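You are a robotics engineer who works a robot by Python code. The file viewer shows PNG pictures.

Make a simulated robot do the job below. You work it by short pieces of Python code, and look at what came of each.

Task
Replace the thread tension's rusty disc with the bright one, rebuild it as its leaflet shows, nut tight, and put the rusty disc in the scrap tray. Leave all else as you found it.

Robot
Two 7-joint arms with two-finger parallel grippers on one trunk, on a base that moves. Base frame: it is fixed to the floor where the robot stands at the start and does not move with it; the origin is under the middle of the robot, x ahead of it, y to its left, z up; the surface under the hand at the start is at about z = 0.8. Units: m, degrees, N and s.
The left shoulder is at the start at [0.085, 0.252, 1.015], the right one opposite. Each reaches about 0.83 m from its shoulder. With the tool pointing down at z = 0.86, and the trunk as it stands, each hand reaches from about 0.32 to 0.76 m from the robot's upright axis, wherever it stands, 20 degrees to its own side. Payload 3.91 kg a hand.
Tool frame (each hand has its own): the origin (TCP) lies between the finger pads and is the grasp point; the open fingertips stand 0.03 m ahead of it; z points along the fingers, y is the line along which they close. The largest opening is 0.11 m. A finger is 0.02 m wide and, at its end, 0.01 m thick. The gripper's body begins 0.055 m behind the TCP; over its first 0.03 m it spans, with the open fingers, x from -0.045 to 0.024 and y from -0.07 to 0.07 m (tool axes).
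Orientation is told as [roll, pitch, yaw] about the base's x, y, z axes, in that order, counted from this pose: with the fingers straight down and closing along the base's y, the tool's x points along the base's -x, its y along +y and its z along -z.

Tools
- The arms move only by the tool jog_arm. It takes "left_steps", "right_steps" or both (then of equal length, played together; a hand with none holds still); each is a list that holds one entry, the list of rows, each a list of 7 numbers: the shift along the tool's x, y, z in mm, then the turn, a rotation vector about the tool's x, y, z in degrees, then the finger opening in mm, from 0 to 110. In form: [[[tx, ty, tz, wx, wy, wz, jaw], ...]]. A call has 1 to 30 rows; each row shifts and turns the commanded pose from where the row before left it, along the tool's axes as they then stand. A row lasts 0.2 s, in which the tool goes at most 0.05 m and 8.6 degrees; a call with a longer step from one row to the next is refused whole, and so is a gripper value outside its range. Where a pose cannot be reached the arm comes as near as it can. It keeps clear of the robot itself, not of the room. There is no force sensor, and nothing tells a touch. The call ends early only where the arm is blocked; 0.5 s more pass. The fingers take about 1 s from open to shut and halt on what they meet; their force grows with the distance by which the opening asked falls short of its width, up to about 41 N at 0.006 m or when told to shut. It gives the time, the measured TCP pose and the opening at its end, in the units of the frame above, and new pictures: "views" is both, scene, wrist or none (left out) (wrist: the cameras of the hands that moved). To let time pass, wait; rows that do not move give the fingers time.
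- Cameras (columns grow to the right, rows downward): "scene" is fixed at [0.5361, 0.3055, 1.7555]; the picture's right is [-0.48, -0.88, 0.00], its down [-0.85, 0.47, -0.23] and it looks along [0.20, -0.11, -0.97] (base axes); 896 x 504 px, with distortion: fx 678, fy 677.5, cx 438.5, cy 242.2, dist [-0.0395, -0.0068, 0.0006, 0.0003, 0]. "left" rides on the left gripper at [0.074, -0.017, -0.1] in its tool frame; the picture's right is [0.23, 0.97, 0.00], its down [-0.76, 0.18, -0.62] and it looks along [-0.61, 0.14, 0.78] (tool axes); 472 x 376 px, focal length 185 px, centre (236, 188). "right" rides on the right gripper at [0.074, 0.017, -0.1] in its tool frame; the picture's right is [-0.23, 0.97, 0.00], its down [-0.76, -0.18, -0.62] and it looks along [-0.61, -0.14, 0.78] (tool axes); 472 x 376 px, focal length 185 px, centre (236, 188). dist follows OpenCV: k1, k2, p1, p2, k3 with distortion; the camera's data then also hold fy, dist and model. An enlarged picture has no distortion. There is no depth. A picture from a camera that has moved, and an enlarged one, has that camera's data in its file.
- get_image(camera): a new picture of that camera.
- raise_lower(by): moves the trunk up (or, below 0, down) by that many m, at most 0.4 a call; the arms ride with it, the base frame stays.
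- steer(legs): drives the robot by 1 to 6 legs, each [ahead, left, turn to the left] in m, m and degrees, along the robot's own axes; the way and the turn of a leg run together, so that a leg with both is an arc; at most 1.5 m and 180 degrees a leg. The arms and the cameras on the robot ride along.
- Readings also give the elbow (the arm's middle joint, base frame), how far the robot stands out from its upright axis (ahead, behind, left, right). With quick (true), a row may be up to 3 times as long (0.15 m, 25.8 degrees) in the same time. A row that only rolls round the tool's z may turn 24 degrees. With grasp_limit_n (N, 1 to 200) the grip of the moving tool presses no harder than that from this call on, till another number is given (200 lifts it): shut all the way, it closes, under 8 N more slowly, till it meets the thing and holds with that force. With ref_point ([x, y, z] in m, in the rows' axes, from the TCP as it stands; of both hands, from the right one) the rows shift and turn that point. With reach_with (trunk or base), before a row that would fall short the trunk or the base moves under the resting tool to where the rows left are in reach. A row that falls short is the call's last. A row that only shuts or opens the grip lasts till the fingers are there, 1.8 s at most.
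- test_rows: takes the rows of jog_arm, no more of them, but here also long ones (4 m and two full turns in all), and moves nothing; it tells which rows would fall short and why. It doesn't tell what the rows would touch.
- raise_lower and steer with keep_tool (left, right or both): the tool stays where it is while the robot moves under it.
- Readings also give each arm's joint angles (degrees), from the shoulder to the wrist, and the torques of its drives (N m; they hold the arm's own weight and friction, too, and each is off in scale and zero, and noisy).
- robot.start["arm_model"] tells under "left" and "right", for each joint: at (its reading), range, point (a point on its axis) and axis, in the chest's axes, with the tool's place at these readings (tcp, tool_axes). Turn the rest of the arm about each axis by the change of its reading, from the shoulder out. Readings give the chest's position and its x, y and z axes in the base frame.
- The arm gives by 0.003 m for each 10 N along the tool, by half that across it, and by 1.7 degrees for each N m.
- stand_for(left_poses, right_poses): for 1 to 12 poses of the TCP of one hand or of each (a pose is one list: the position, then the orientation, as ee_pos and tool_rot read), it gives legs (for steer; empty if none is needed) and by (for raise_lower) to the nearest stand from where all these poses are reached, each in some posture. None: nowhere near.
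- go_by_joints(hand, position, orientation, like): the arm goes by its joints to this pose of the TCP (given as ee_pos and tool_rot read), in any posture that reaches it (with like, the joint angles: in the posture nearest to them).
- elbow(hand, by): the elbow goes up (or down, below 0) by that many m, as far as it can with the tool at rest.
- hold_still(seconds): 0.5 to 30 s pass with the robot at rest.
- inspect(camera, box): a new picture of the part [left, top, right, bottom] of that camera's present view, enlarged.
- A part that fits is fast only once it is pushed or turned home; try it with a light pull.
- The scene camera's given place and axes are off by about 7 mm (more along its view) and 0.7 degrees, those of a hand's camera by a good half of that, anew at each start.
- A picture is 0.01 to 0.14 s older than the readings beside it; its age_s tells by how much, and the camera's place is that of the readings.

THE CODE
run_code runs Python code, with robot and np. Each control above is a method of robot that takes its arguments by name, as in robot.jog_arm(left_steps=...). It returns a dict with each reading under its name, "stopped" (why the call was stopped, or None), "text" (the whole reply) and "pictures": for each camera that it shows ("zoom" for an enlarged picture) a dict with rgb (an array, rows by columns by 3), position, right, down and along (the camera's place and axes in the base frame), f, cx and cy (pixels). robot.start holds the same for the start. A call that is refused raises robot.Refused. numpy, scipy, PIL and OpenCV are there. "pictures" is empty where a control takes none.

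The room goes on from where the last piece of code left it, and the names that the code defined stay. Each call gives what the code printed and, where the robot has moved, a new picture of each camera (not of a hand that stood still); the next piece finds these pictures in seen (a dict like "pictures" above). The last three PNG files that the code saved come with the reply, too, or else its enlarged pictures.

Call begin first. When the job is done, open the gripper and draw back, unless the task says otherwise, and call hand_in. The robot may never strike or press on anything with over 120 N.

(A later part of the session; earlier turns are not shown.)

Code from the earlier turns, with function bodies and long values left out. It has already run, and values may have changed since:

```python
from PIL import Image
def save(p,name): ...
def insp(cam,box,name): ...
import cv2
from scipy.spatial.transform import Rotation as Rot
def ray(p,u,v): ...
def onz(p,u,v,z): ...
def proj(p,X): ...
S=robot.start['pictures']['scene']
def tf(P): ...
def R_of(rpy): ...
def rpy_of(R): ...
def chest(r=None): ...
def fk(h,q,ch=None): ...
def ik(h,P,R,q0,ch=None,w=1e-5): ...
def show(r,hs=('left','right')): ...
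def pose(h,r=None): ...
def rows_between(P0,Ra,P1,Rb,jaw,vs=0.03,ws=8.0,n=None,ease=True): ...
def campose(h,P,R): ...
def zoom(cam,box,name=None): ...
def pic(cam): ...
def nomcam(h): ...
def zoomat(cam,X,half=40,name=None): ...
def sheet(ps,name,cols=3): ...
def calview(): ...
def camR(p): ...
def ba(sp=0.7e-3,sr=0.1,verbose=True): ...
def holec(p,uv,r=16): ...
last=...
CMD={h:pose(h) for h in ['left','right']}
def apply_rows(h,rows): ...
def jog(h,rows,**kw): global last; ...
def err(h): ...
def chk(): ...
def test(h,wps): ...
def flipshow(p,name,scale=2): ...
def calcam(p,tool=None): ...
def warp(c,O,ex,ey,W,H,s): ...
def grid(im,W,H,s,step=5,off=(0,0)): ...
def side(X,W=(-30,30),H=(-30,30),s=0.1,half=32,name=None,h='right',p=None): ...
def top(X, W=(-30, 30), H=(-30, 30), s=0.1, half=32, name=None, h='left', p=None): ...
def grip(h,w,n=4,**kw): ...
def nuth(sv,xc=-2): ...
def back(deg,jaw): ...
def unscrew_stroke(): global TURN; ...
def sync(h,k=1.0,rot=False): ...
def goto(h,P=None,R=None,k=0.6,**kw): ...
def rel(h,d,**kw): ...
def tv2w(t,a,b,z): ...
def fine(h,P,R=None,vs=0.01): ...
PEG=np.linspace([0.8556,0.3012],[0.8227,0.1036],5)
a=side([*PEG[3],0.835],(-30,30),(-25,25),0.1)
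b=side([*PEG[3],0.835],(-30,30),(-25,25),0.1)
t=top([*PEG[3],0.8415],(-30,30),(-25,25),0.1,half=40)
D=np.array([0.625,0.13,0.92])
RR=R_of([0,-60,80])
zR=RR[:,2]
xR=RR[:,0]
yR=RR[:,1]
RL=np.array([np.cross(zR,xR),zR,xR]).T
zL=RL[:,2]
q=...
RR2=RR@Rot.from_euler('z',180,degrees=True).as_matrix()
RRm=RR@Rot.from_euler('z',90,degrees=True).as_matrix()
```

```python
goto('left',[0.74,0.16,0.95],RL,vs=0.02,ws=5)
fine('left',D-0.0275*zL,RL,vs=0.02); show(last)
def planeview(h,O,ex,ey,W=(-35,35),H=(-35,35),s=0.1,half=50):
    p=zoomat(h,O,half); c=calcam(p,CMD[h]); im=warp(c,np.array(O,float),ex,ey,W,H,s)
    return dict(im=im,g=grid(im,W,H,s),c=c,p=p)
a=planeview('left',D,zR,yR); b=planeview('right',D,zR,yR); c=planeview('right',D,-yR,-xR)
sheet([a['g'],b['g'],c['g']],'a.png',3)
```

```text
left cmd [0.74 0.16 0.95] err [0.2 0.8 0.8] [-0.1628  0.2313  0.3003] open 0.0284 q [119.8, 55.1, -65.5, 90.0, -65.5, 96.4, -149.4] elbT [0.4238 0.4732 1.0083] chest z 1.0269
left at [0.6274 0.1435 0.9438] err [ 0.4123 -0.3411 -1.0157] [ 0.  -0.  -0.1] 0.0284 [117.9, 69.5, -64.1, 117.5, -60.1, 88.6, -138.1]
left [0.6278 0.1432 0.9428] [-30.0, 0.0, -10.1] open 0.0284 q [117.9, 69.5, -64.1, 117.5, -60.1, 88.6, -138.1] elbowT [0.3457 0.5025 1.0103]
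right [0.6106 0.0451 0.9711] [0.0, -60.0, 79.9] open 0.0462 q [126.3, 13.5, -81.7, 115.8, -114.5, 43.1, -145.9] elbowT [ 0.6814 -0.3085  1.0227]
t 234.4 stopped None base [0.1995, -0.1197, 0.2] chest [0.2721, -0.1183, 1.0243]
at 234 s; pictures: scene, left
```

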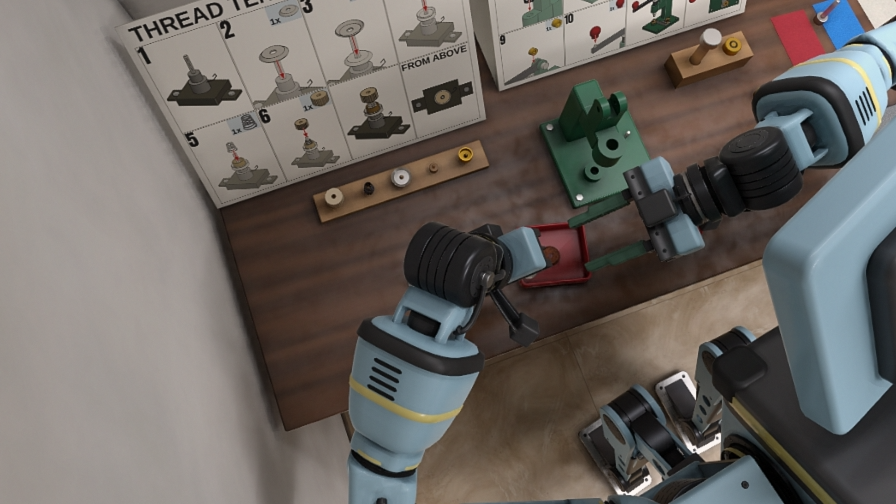

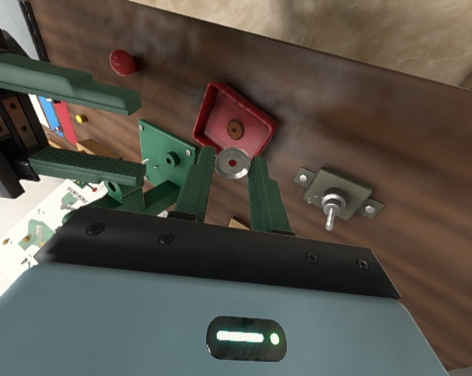

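View /workdir/runs/start0/a.png

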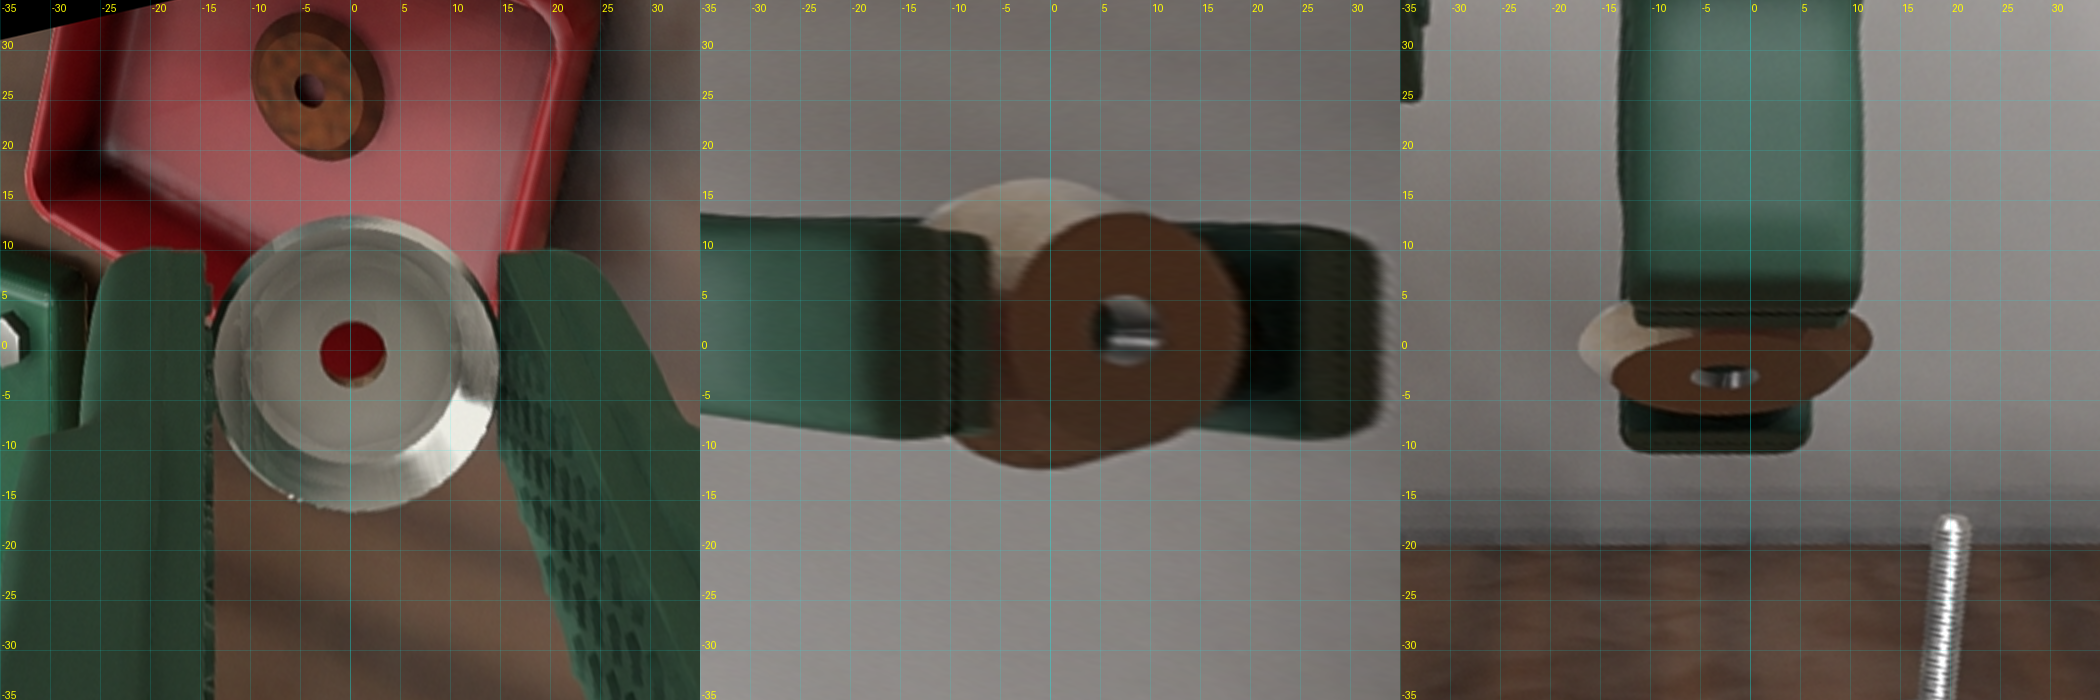

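```python
goto('right',D-0.05*zR,RR,vs=0.01)
fine('right',D-0.022*zR,RR,vs=0.005); print(err('left'))
a=planeview('left',D,zR,yR,(-40,40),(-40,40),0.1,half=70); b=planeview('right',D,zR,yR,(-40,40),(-40,40),0.1,half=60)
sheet([a['g'],b['g']],'a.png',2)
```

```text
right cmd [0.6175 0.0874 0.945 ] err [ 0.5192 -1.0566 -1.2   ] [-0.0087 -0.0492 -0.0866] open 0.0462 q [123.5, 6.6, -84.2, 108.3, -118.7, 41.5, -146.2] elbT [ 0.6814 -0.2658  1.0059] chest z 1.0243
right at [0.6217 0.1112 0.931 ] err [0.4084 0.3631 0.7   ] [-0.0087 -0.0492 -0.0866] 0.0462 [122.5, 2.5, -85.2, 103.6, -120.0, 40.5, -146.7]
(array([ 0.3123, -0.3411, -0.8157]), array([ 0. , -0. , -0.1]))
at 238 s; pictures: scene, right, a.png
```

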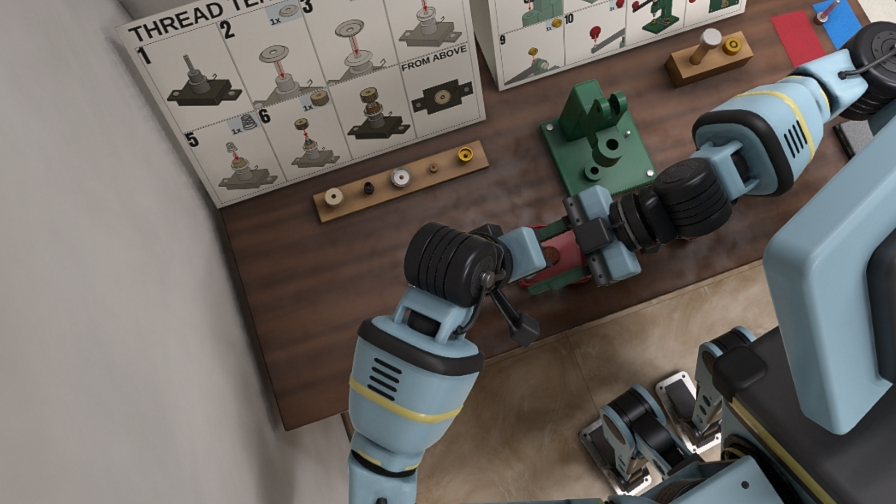

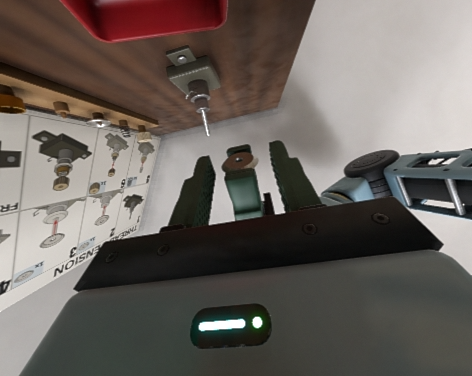

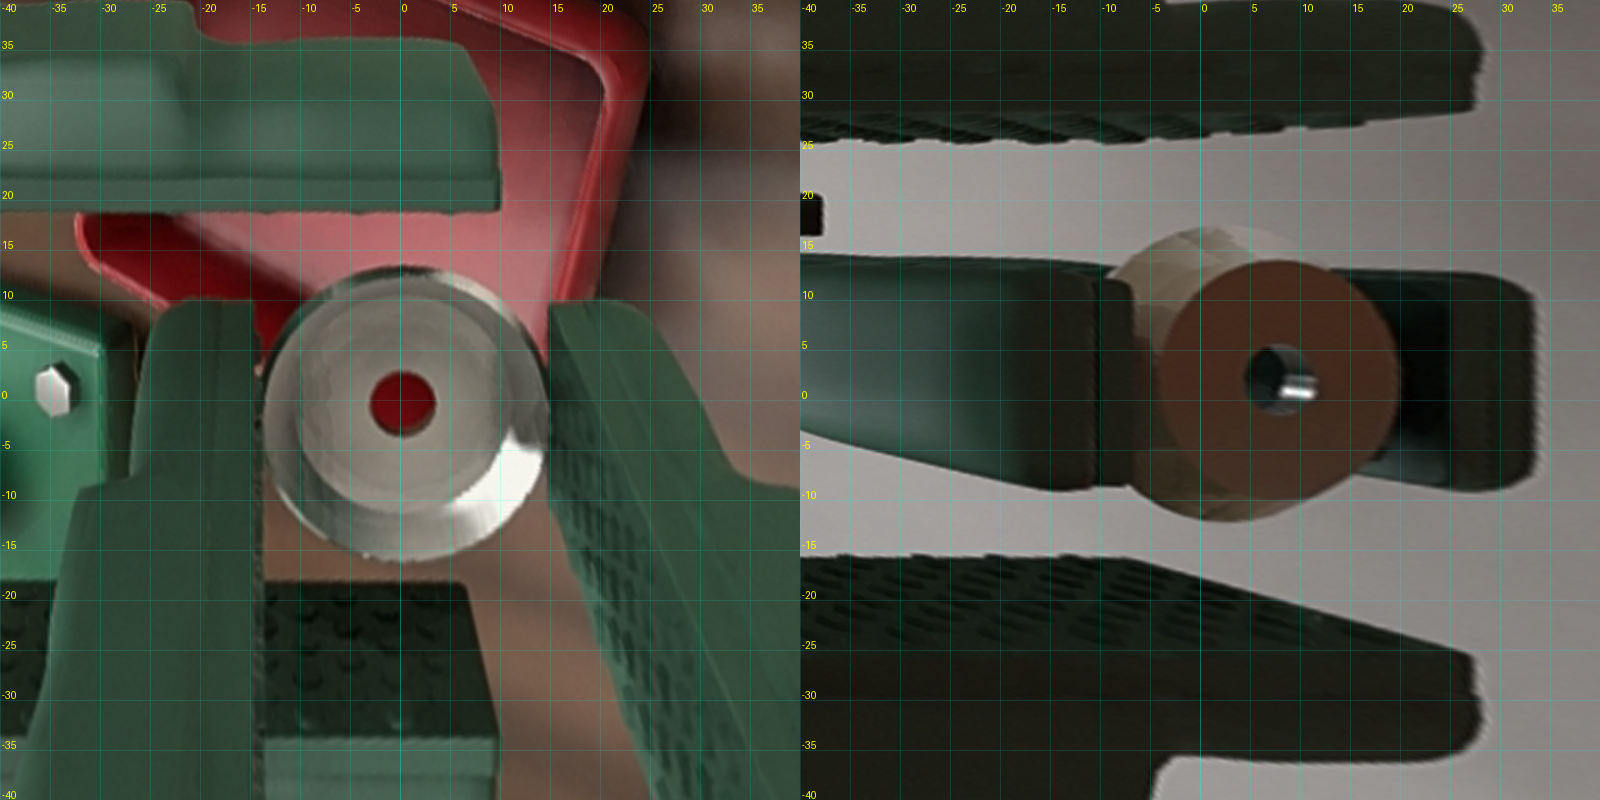

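```python
jog('right',[[0,0,0,0,0,0,36]]*2)
grip('right',0,4,grasp_limit_n=22); print(last['left_opening'],err('left'),err('right'))
a=planeview('left',D,zR,yR,(-40,40),(-40,40),0.1,half=70); b=planeview('right',D,zR,yR,(-40,40),(-40,40),0.1,half=60)
sheet([a['g'],b['g']],'a.png',2)
```

```text
right opening 0.0284
0.0284 (array([ 1.3123, -1.5411, -1.5157]), array([ 0. , -0. , -0.3])) (array([0.7084, 0.6631, 0.6   ]), array([ 0.0726, -0.1648, -0.1599]))
at 240 s; pictures: scene, right, a.png
```

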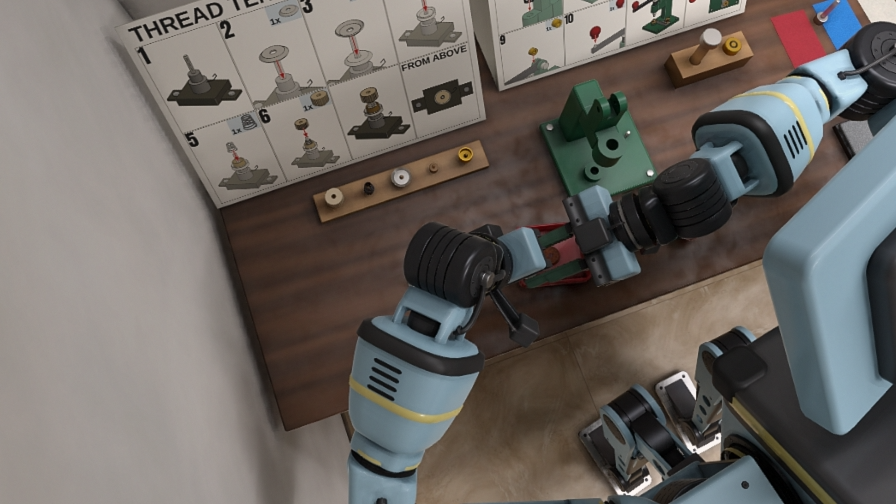

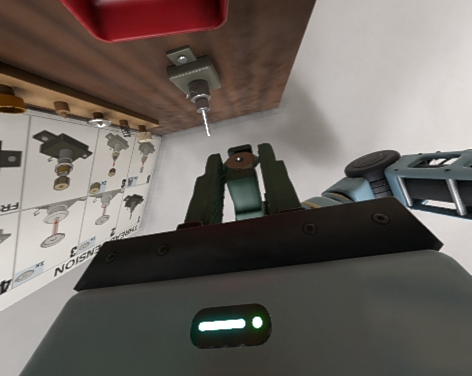

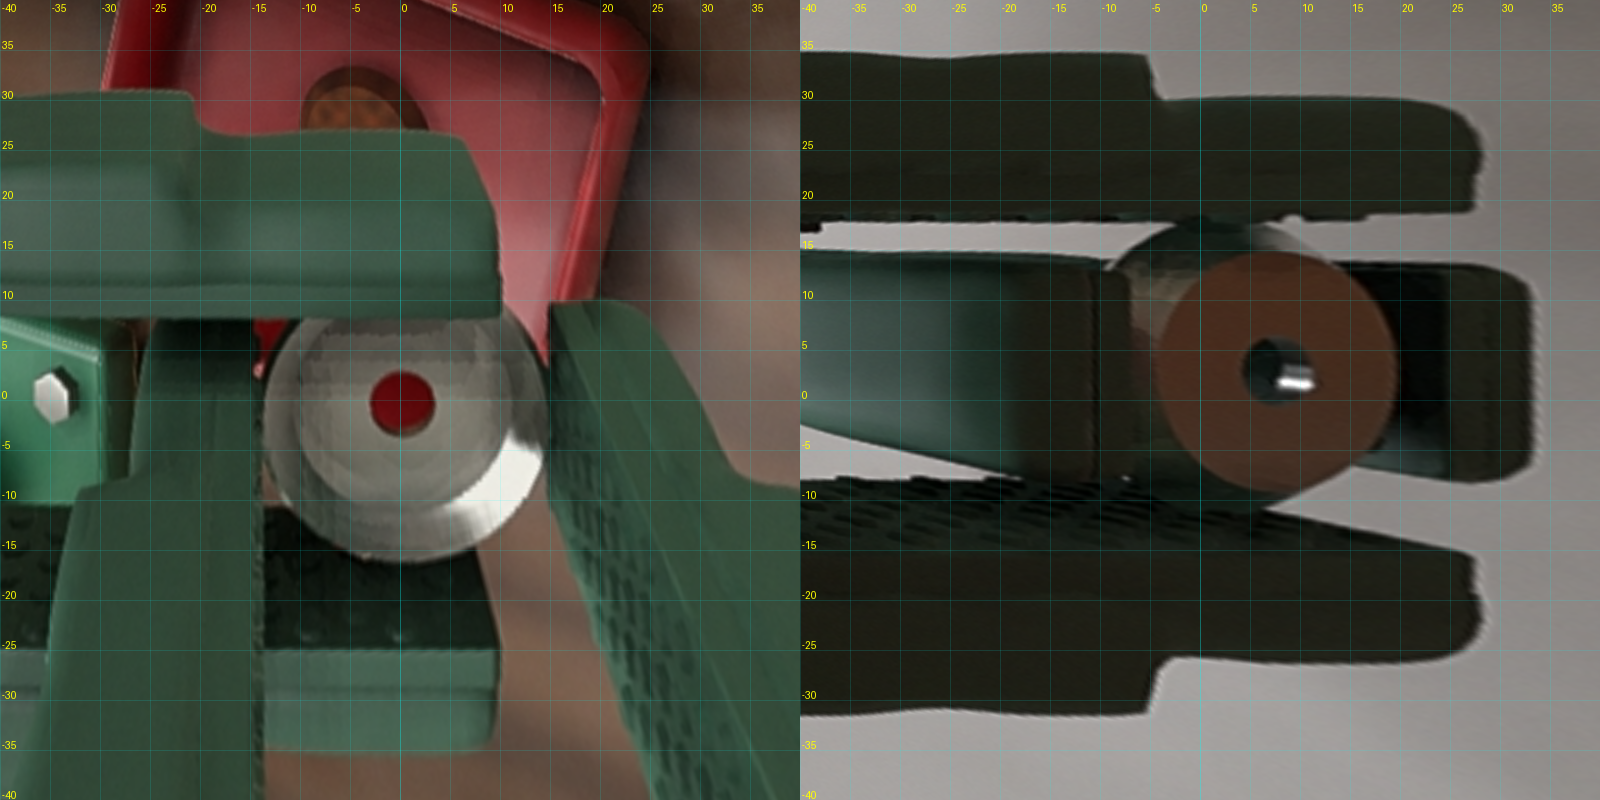

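```python
jog('left',[[0,0,0,0,0,0,w] for w in (33,42,42)]); print(last['left_opening'],last['right_opening'])
goto('left',D-0.05*zL,RL,vs=0.006,quiet=True)
a=planeview('left',D,zR,yR,(-40,40),(-40,40),0.1,half=60); b=planeview('right',D,zR,yR,(-40,40),(-40,40),0.1,half=60)
goto('left',D-0.09*zL+0.02*zR,RL,vs=0.02); print(last['right_opening'])
sheet([a['g'],b['g']],'a.png',2)
print(robot.test_rows(right_steps=[[[0,0,0,0,0,12,0]]*15])['text'])
```

```text
0.0421 0.0284
left cmd [0.6358 0.1914 0.9879] err [ 0.8782  0.1263 -0.5423] [-0.1159 -0.081  -0.1001] open 0.0421 q [123.6, 71.8, -62.9, 109.6, -55.3, 97.3, -143.2] elbT [0.3351 0.5051 1.0247] chest z 1.0224
0.0284
every row is in reach
at 244 s; pictures: scene, left, a.png
```

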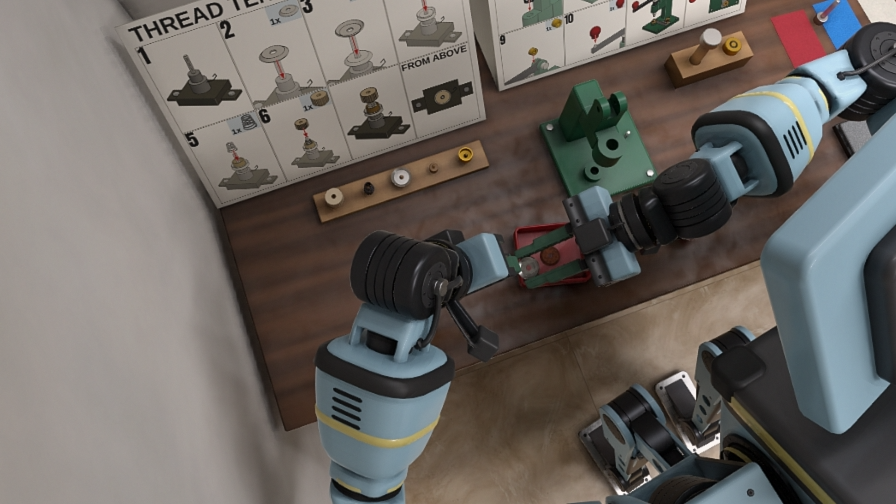

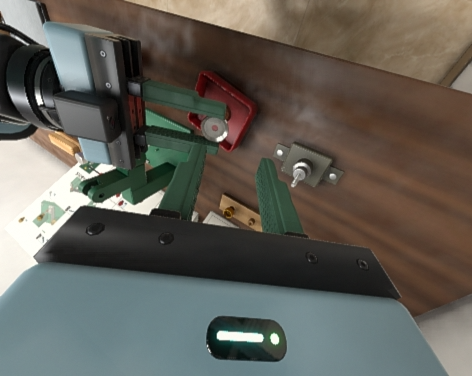

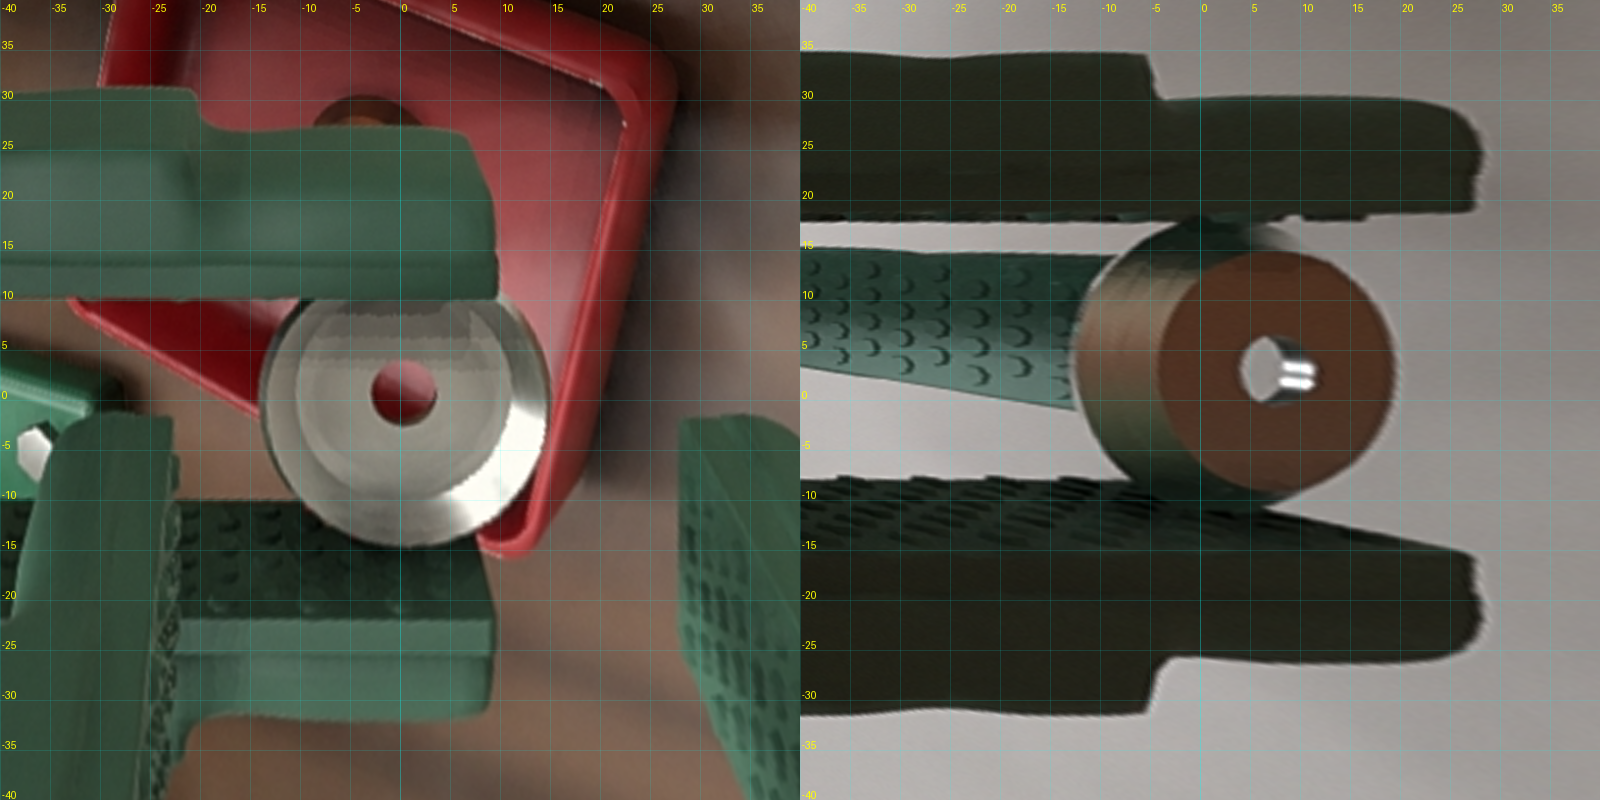

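```python
jog('right',[[0,0,0,0,0,10,0]]*9+[[0,0,0,0,0,0,0]]); print(err('right'),last['right_opening'],last['right_joint angles'])
a=planeview('left',D,zR,yR,(-40,40),(-40,40),0.1,half=50)
jog('right',[[0,0,0,0,0,10,0]]*9+[[0,0,0,0,0,0,0]]); print(err('right'),last['right_opening'],last['right_joint angles'])
b=planeview('left',D,zR,yR,(-40,40),(-40,40),0.1,half=50)
sheet([a['g'],b['g']],'a.png',2); print(err('left'))
```

```text
(array([0.0084, 0.9631, 1.7   ]), array([ 0.0985, -0.0175, -0.2   ])) 0.0284 [102.5, -2.8, -66.8, 103.8, -126.1, 59.7, -72.0]
STOPPED/SHORT stopped in row 5 (right hand): the arm was blocked; the commanded pose is now the measured one time: 248.2
left_ee_pos: [0.6366, 0.1917, 0.9878]
left_tool_rot: [-30.1, -0.1, -10.1]
left_opening: 0.0421
left_joint angles: [123.7, 71.8, -62.8, 109.7, -55.3, 97.3, -143.1]
left_joint torques: [10.69, 0.51, 7.36, -0.72, 0.42, -0.27, -0.04]
left_elbow: [0.4185, 0.4385, 1.0247]
right_ee_pos: [0.6226, 0.1113, 0.9405]
right_tool_rot: [57.1, 24.2, -25.1]
right_opening: 0.0284
right_joint angles: [99.
Traceback (most recent call last):
  File "code57", line 3, in <module>
    jog('right',[[0,0,0,0,0,10,0]]*9+[[0,0,0,0,0,0,0]]); print(err('right'),last['right_opening'],last['right_joint angles'])
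    ~~~^^^^^^^^^^^^^^^^^^^^^^^^^^^^^^^^^^^^^^^^^^^^^^^^
  File "code13", line 18, in jog
    print('STOPPED/SHORT',last['stopped'],last['text'][:400]); raise RuntimeError('stopped')
                                                               ^^^^^^^^^^^^^^^^^^^^^^^^^^^^^
RuntimeError: stopped
at 248 s; pictures: scene, right, 395_zoom.png
```

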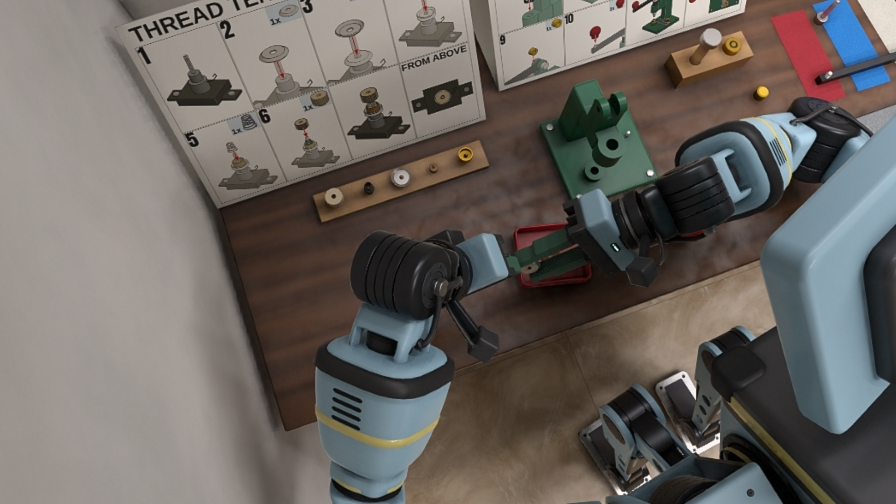

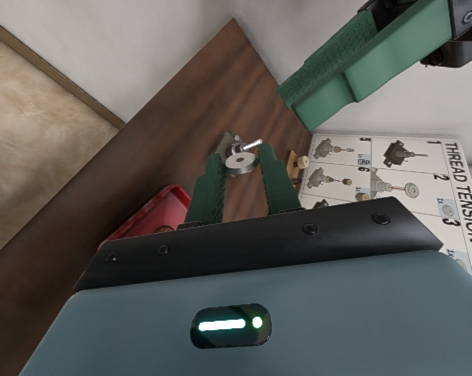

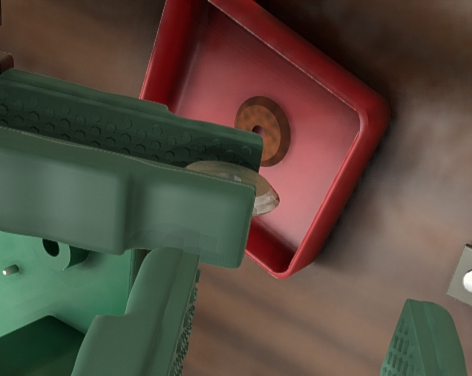

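```python
print(last['text'])
print(fk('right',last['right_joint angles'])[2]); print(fk('right',[102.5,-2.8,-66.8,103.8,-126.1,59.7,-72.0])[2])
z=insp('scene',[640,40,896,260],'a.png')
z=zoom('left',[0,0,240,200],'b.png')
```

```text
time: 248.2
left_ee_pos: [0.6366, 0.1917, 0.9878]
left_tool_rot: [-30.1, -0.1, -10.1]
left_opening: 0.0421
left_joint angles: [123.7, 71.8, -62.8, 109.7, -55.3, 97.3, -143.1]
left_joint torques: [10.69, 0.51, 7.36, -0.72, 0.42, -0.27, -0.04]
left_elbow: [0.4185, 0.4385, 1.0247]
right_ee_pos: [0.6226, 0.1113, 0.9405]
right_tool_rot: [57.1, 24.2, -25.1]
right_opening: 0.0284
right_joint angles: [99.9, -4.4, -63.3, 103.7, -127.2, 63.1, -46.4]
right_joint torques: [19.72, -4.34, 9.54, 3.54, -0.13, -0.75, -0.01]
right_elbow: [0.5939, -0.3206, 0.8823]
right joints allow a turn about the tool's z of: [90.0, -220.0]
trunk travel left (down, up): [-0.27, 0.245]
robot x, y, heading: [0.1995, -0.1197, 0.2]
stands out: [0.504, 0.319, 0.633, 0.312]
chest position: [0.2737, -0.1199, 1.0222]
chest axes: [[0.8172, 0.0, -0.5763], [0.0, 1.0, 0.0], [0.5763, 0.0, 0.8172]]
stopped in row 5 (right hand): the arm was blocked; the commanded pose is now the measured one
[[ 0.29   -0.3019  1.0107]
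 [ 0.29   -0.3719  1.0107]
 [ 0.3801 -0.3642  0.9681]
 [ 0.594  -0.3196  0.882 ]
 [ 0.6126 -0.2278  0.9241]
 [ 0.5944 -0.0508  1.0336]
 [ 0.603  -0.0038  1.0065]]
[[ 0.29   -0.3019  1.0107]
 [ 0.29   -0.3719  1.0107]
 [ 0.3821 -0.367   0.9722]
 [ 0.6001 -0.328   0.8939]
 [ 0.6167 -0.2336  0.9307]
 [ 0.5931 -0.0498  1.0271]
 [ 0.6015 -0.0029  0.9998]]
at 248 s; pictures: a.png, b.png
```

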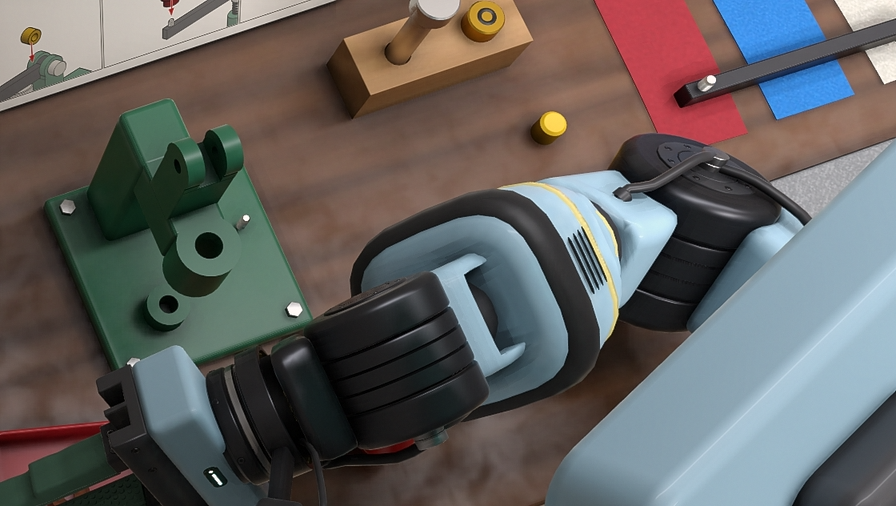

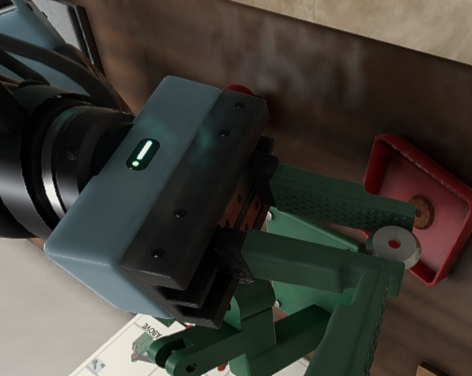

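```python
last=robot.elbow(hand='right',by=0.15); show(last); print(last['text'][-200:])
sync('right',1,True)
z=insp('scene',[640,40,896,260],'a.png')
Image.fromarray(cv2.resize(S['rgb'][40:260,640:896],None,fx=3,fy=3,interpolation=cv2.INTER_CUBIC)).save('b.png')
```

```text
left [0.6348 0.1911 0.9883] [-30.1, -0.1, -10.1] open 0.0421 q [123.4, 71.8, -63.0, 109.7, -55.5, 97.1, -143.3] elbowT [0.3354 0.5074 1.0208]
right [0.6224 0.1112 0.9408] [57.1, 24.2, -25.1] open 0.0284 q [127.0, 2.8, -88.1, 103.7, -119.2, 37.1, -24.8] elbowT [ 0.6751 -0.2459  1.0276]
t 249.7 stopped None base [0.1995, -0.1197, 0.2] chest [0.2722, -0.1192, 1.0228]
ading: [0.1995, -0.1197, 0.2]
stands out: [0.504, 0.319, 0.633, 0.314]
chest position: [0.2722, -0.1192, 1.0228]
chest axes: [[0.8184, -0.0001, -0.5746], [0.0001, 1.0, 0.0], [0.5746, -0.0001, 0.8184]]
at 250 s; pictures: scene, a.png, b.png
```

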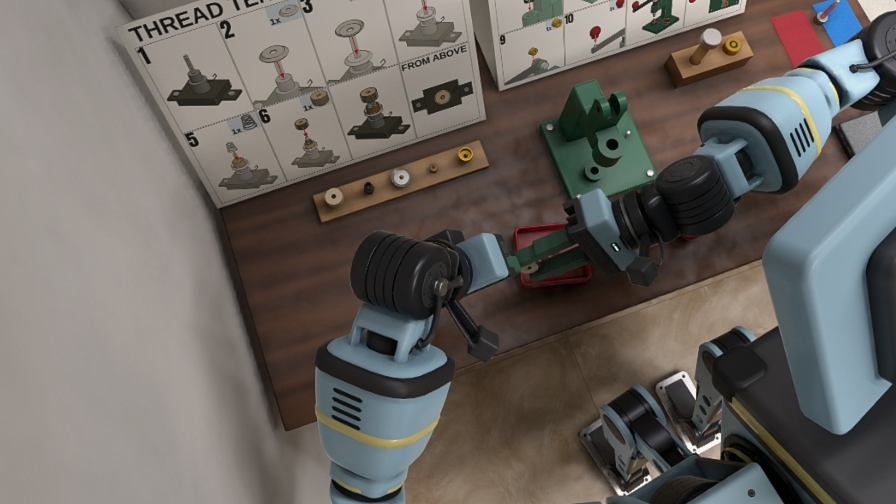

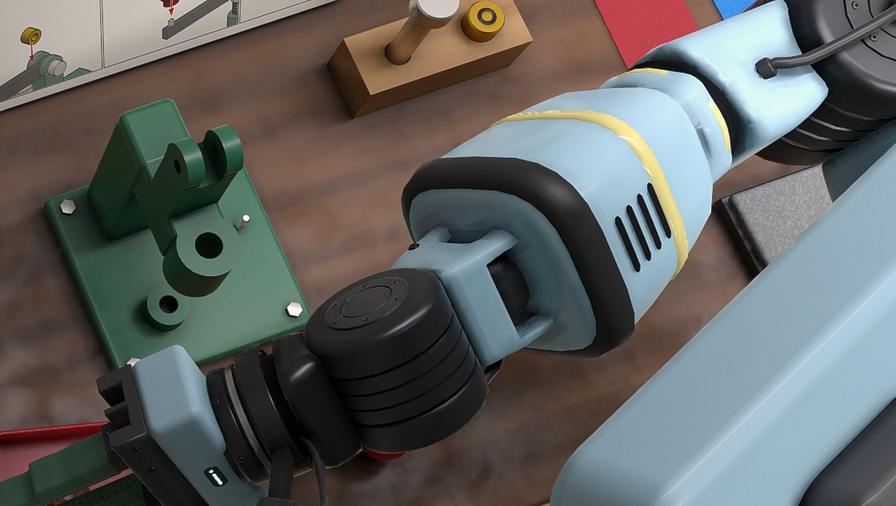

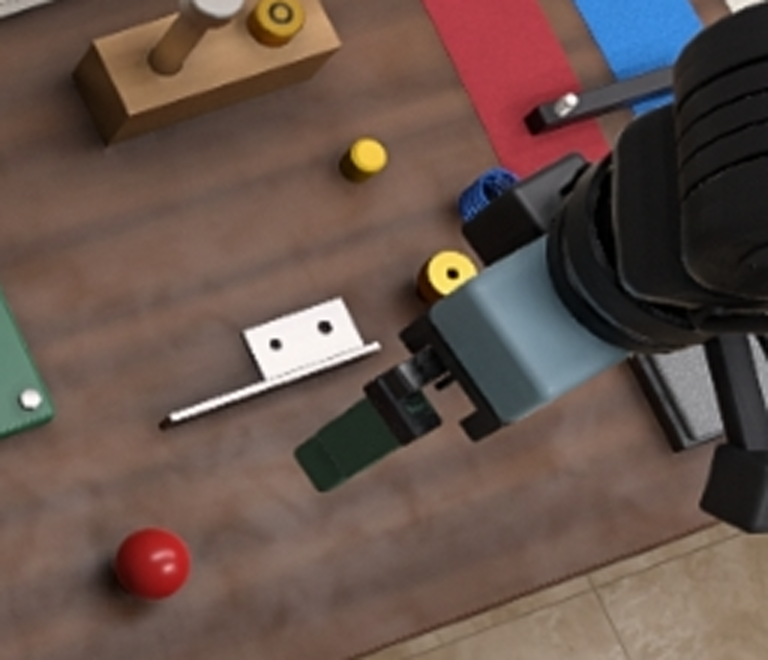

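```python
def keepup(h,zmin=1.0,zto=1.04):
    global last
    z=last[h+'_elbow'][2]
    if z<zmin:
        last=robot.elbow(hand=h,by=zto-z); print('   elbow',z,'->',last[h+'_elbow'][2])
def safeto(h,P,R,step_deg=12,step_m=0.03,**kw):
    sync(h,0.6); p,r=CMD[h]; P=np.array(P,float); rv=Rot.from_matrix(r.T@R).as_rotvec()
    n=int(np.ceil(max(np.degrees(np.linalg.norm(rv))/step_deg,np.linalg.norm(P-p)/step_m,1)))
    for i in range(1,n+1):
        goto(h,p+(P-p)*i/n,r@Rot.from_rotvec(rv*i/n).as_matrix(),quiet=True,settle=0,**kw); print(i,n,last[h+'_elbow'],last[h+'_joint angles'],last[h+'_opening']); keepup(h)
print(np.degrees(Rot.from_matrix(CMD['right'][1].T@RR2).as_rotvec()))
safeto('right',D-0.022*zR,RR2,ws=6)
print(err('right'),err('left')); sync('left',.6); sync('right',.6)
b=planeview('left',D,zR,yR,(-40,40),(-40,40),0.1,half=50); c=planeview('right',D,zR,yR,(-40,40),(-40,40),0.1,half=60)
sheet([b['g'],c['g']],'a.png',2)
```

```text
[ 0.3559 -0.1555 61.7181]
1 6 [0.6214, -0.3558, 1.009] [123.9, 2.6, -85.7, 103.8, -120.0, 39.6, -17.0] 0.0284
2 6 [0.6184, -0.3565, 0.9935] [121.6, 2.3, -83.2, 103.5, -119.4, 42.6, -9.3] 0.0284
   elbow 0.9935 -> 1.0405
3 6 [0.6208, -0.3555, 1.025] [127.0, 2.7, -88.8, 103.6, -119.3, 36.7, 6.3] 0.0284
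4 6 [0.6184, -0.3598, 1.0073] [124.1, 2.9, -86.3, 103.8, -119.3, 39.1, 13.8] 0.0284
5 6 [0.6226, -0.3562, 0.9974] [122.8, 2.6, -84.7, 103.8, -119.6, 40.9, 23.0] 0.0284
   elbow 0.9974 -> 1.0391
6 6 [0.6209, -0.3596, 1.0235] [128.1, 3.0, -89.5, 104.2, -119.6, 36.1, 38.4] 0.0284
(array([-0.4916,  0.0631, -0.2   ]), array([ 0.1162,  0.0804, -0.4267])) (array([-1.3218, -0.2737,  0.4577]), array([-0.1159, -0.081 , -0.1001]))
at 256 s; pictures: scene, right, a.png
```

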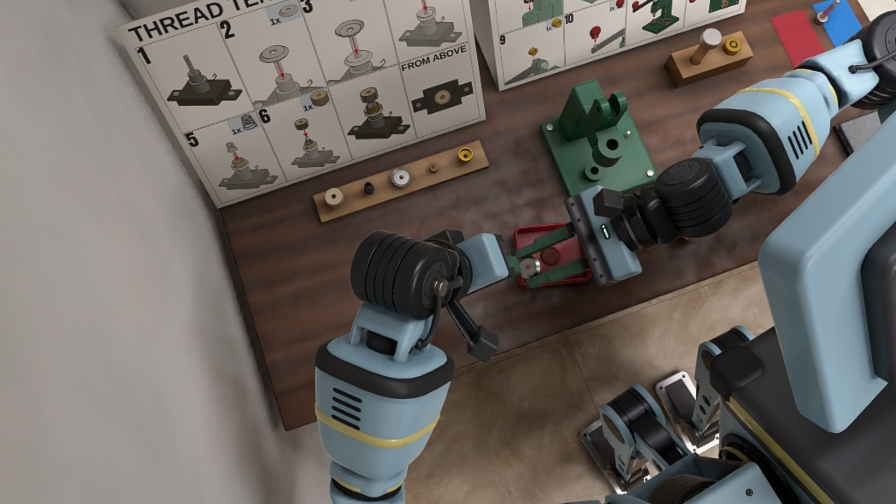

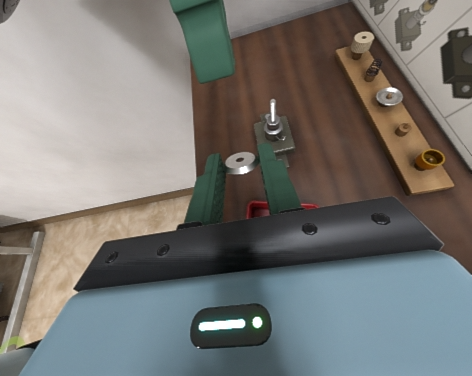

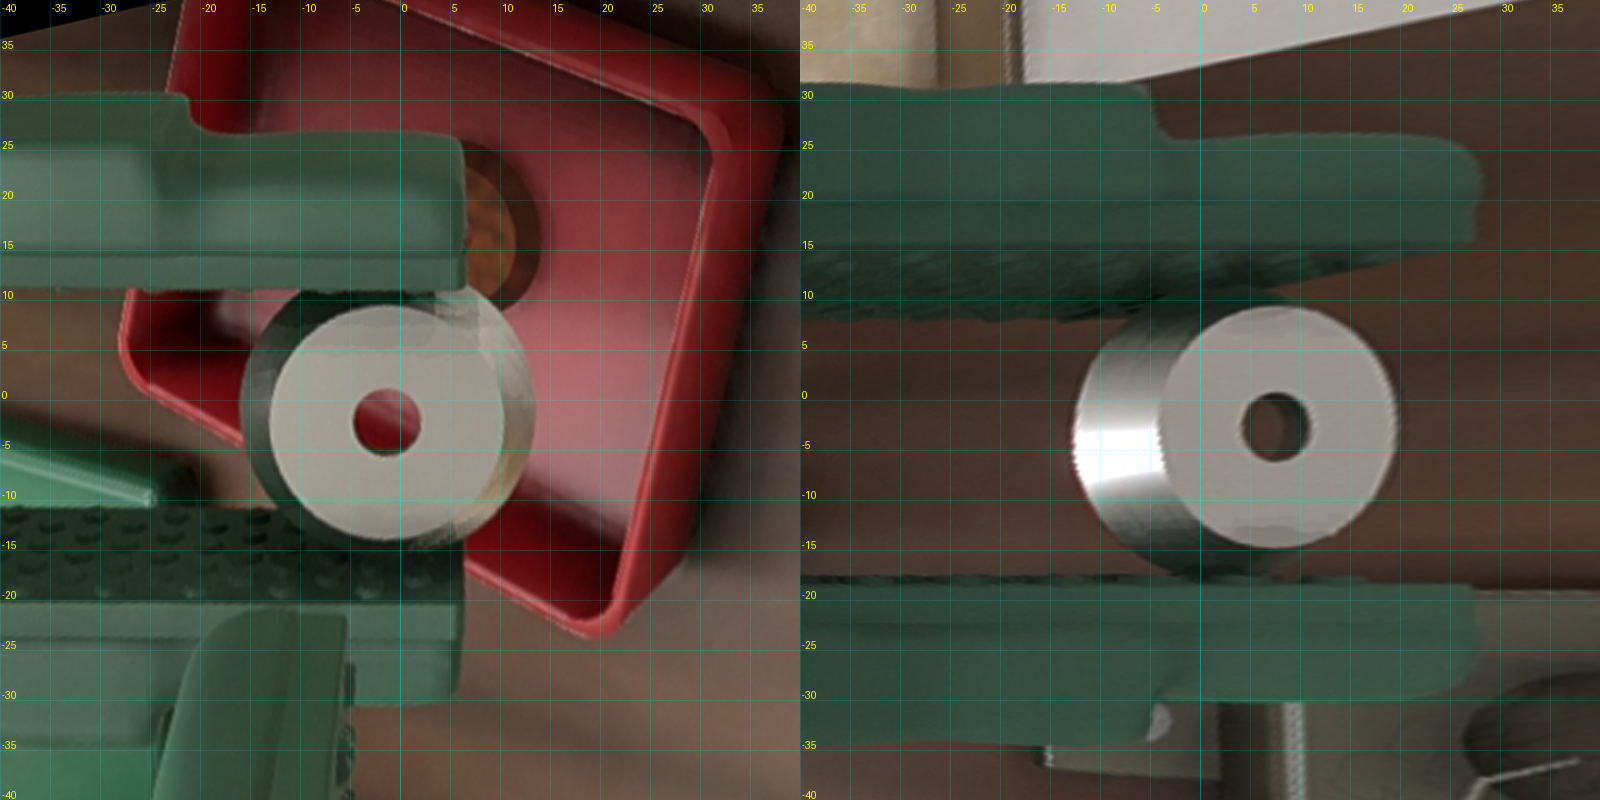

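```python
goto('left',D-0.07*zL,RL,vs=0.01,quiet=True)
fine('left',D-0.047*zL,RL,vs=0.006); print(err('right'),last['right_elbow'])
b=planeview('left',D,zR,yR,(-40,40),(-40,40),0.1,half=60); c=planeview('right',D-0.017*zL,zR,yR,(-40,40),(-40,40),0.1,half=70)
sheet([b['g'],c['g']],'a.png',2)
```

```text
left at [0.6291 0.1531 0.9607] err [ 0.9193 -0.743  -1.2032] [-0.0347 -0.197   0.    ] 0.0421 [118.1, 69.9, -62.5, 115.8, -59.0, 90.7, -138.9]
(array([-1.1966, -0.3748,  0.62  ]), array([ 0.1162,  0.0805, -0.3267])) [0.6197, -0.3586, 1.027]
at 258 s; pictures: scene, left, a.png
```

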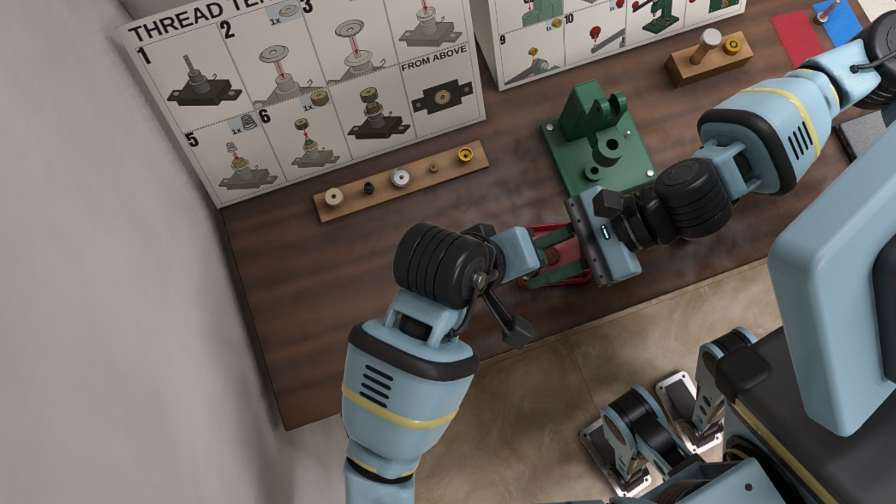

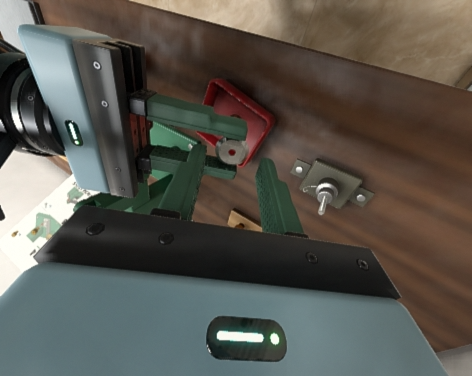

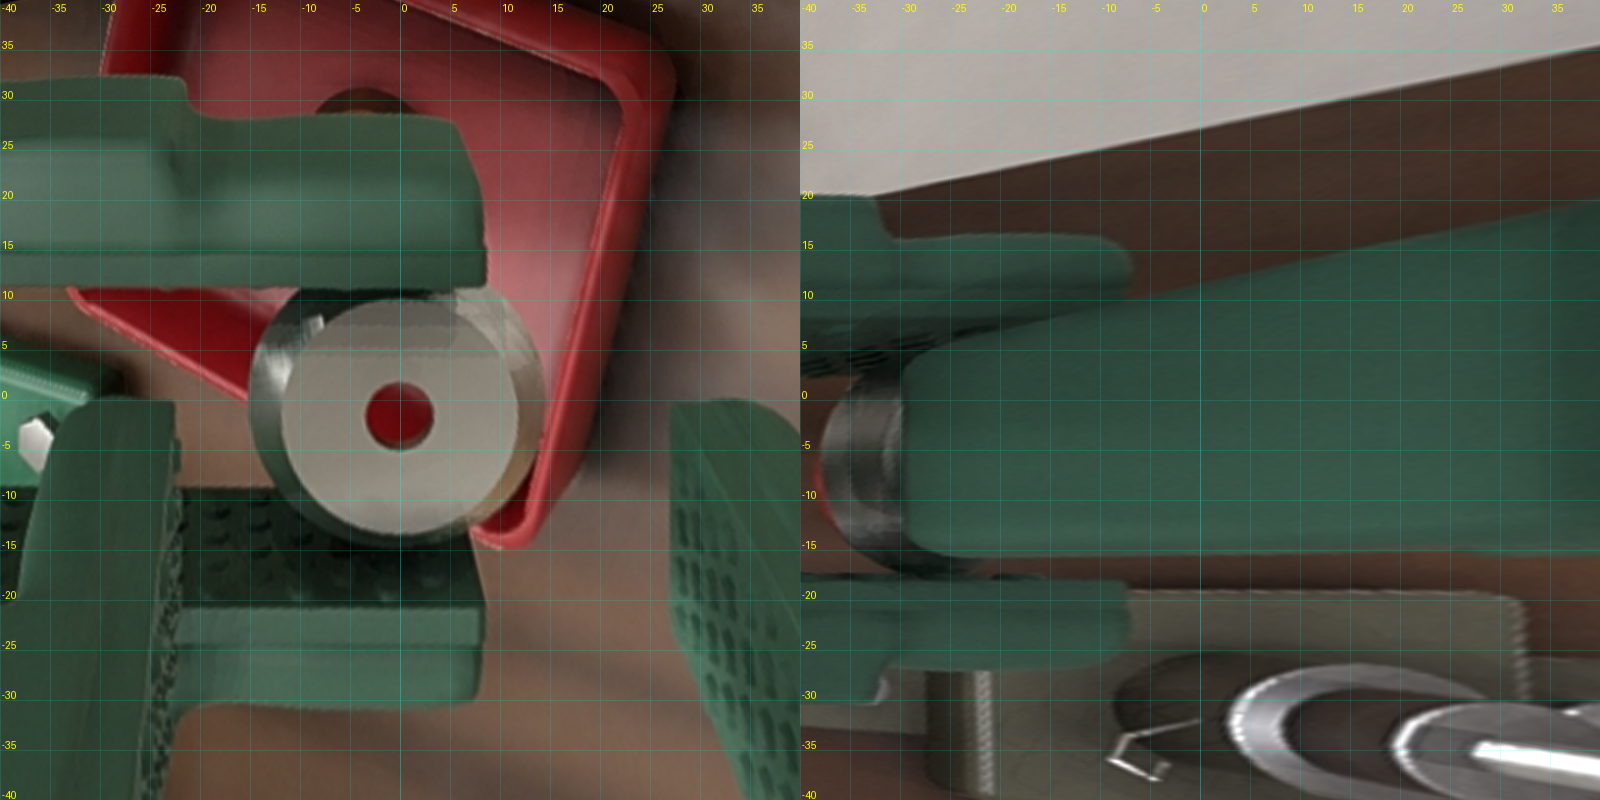

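```python
rel('left',1.2*yR-0.3*zR+12*zL,vs=0.004)
c0=planeview('right',D-0.005*zL,zR,yR,(-40,30),(-30,30),0.1,half=70)
rel('left',9.5*zL,vs=0.003); print(err('right'),last['right_elbow'],last['right_opening'])
b=planeview('left',D,zR,yR,(-30,30),(-30,30),0.1,half=60); c=planeview('right',D,zR,yR,(-40,30),(-30,30),0.1,half=70)
sheet([c0['g'],c['g'],b['g']],'a.png',2)
```

```text
left cmd [0.6268 0.1472 0.9505] err [ 1.188  -0.3867 -1.3609] [-0.0347 -0.197   0.    ] open 0.0421 q [116.9, 69.9, -62.9, 117.3, -60.0, 89.1, -138.4] elbT [0.3438 0.504  1.0137] chest z 1.029
left cmd [0.626  0.1425 0.9422] err [ 0.9129 -1.3088 -0.5336] [-0.0347 -0.197   0.    ] open 0.0421 q [115.9, 69.8, -63.2, 118.3, -60.9, 87.8, -138.1] elbT [0.3457 0.505  1.0102] chest z 1.029
(array([-1.1966, -0.3748,  0.62  ]), array([ 0.1162,  0.0805, -0.3267])) [0.6197, -0.3586, 1.027] 0.0284
at 260 s; pictures: scene, left, a.png
```

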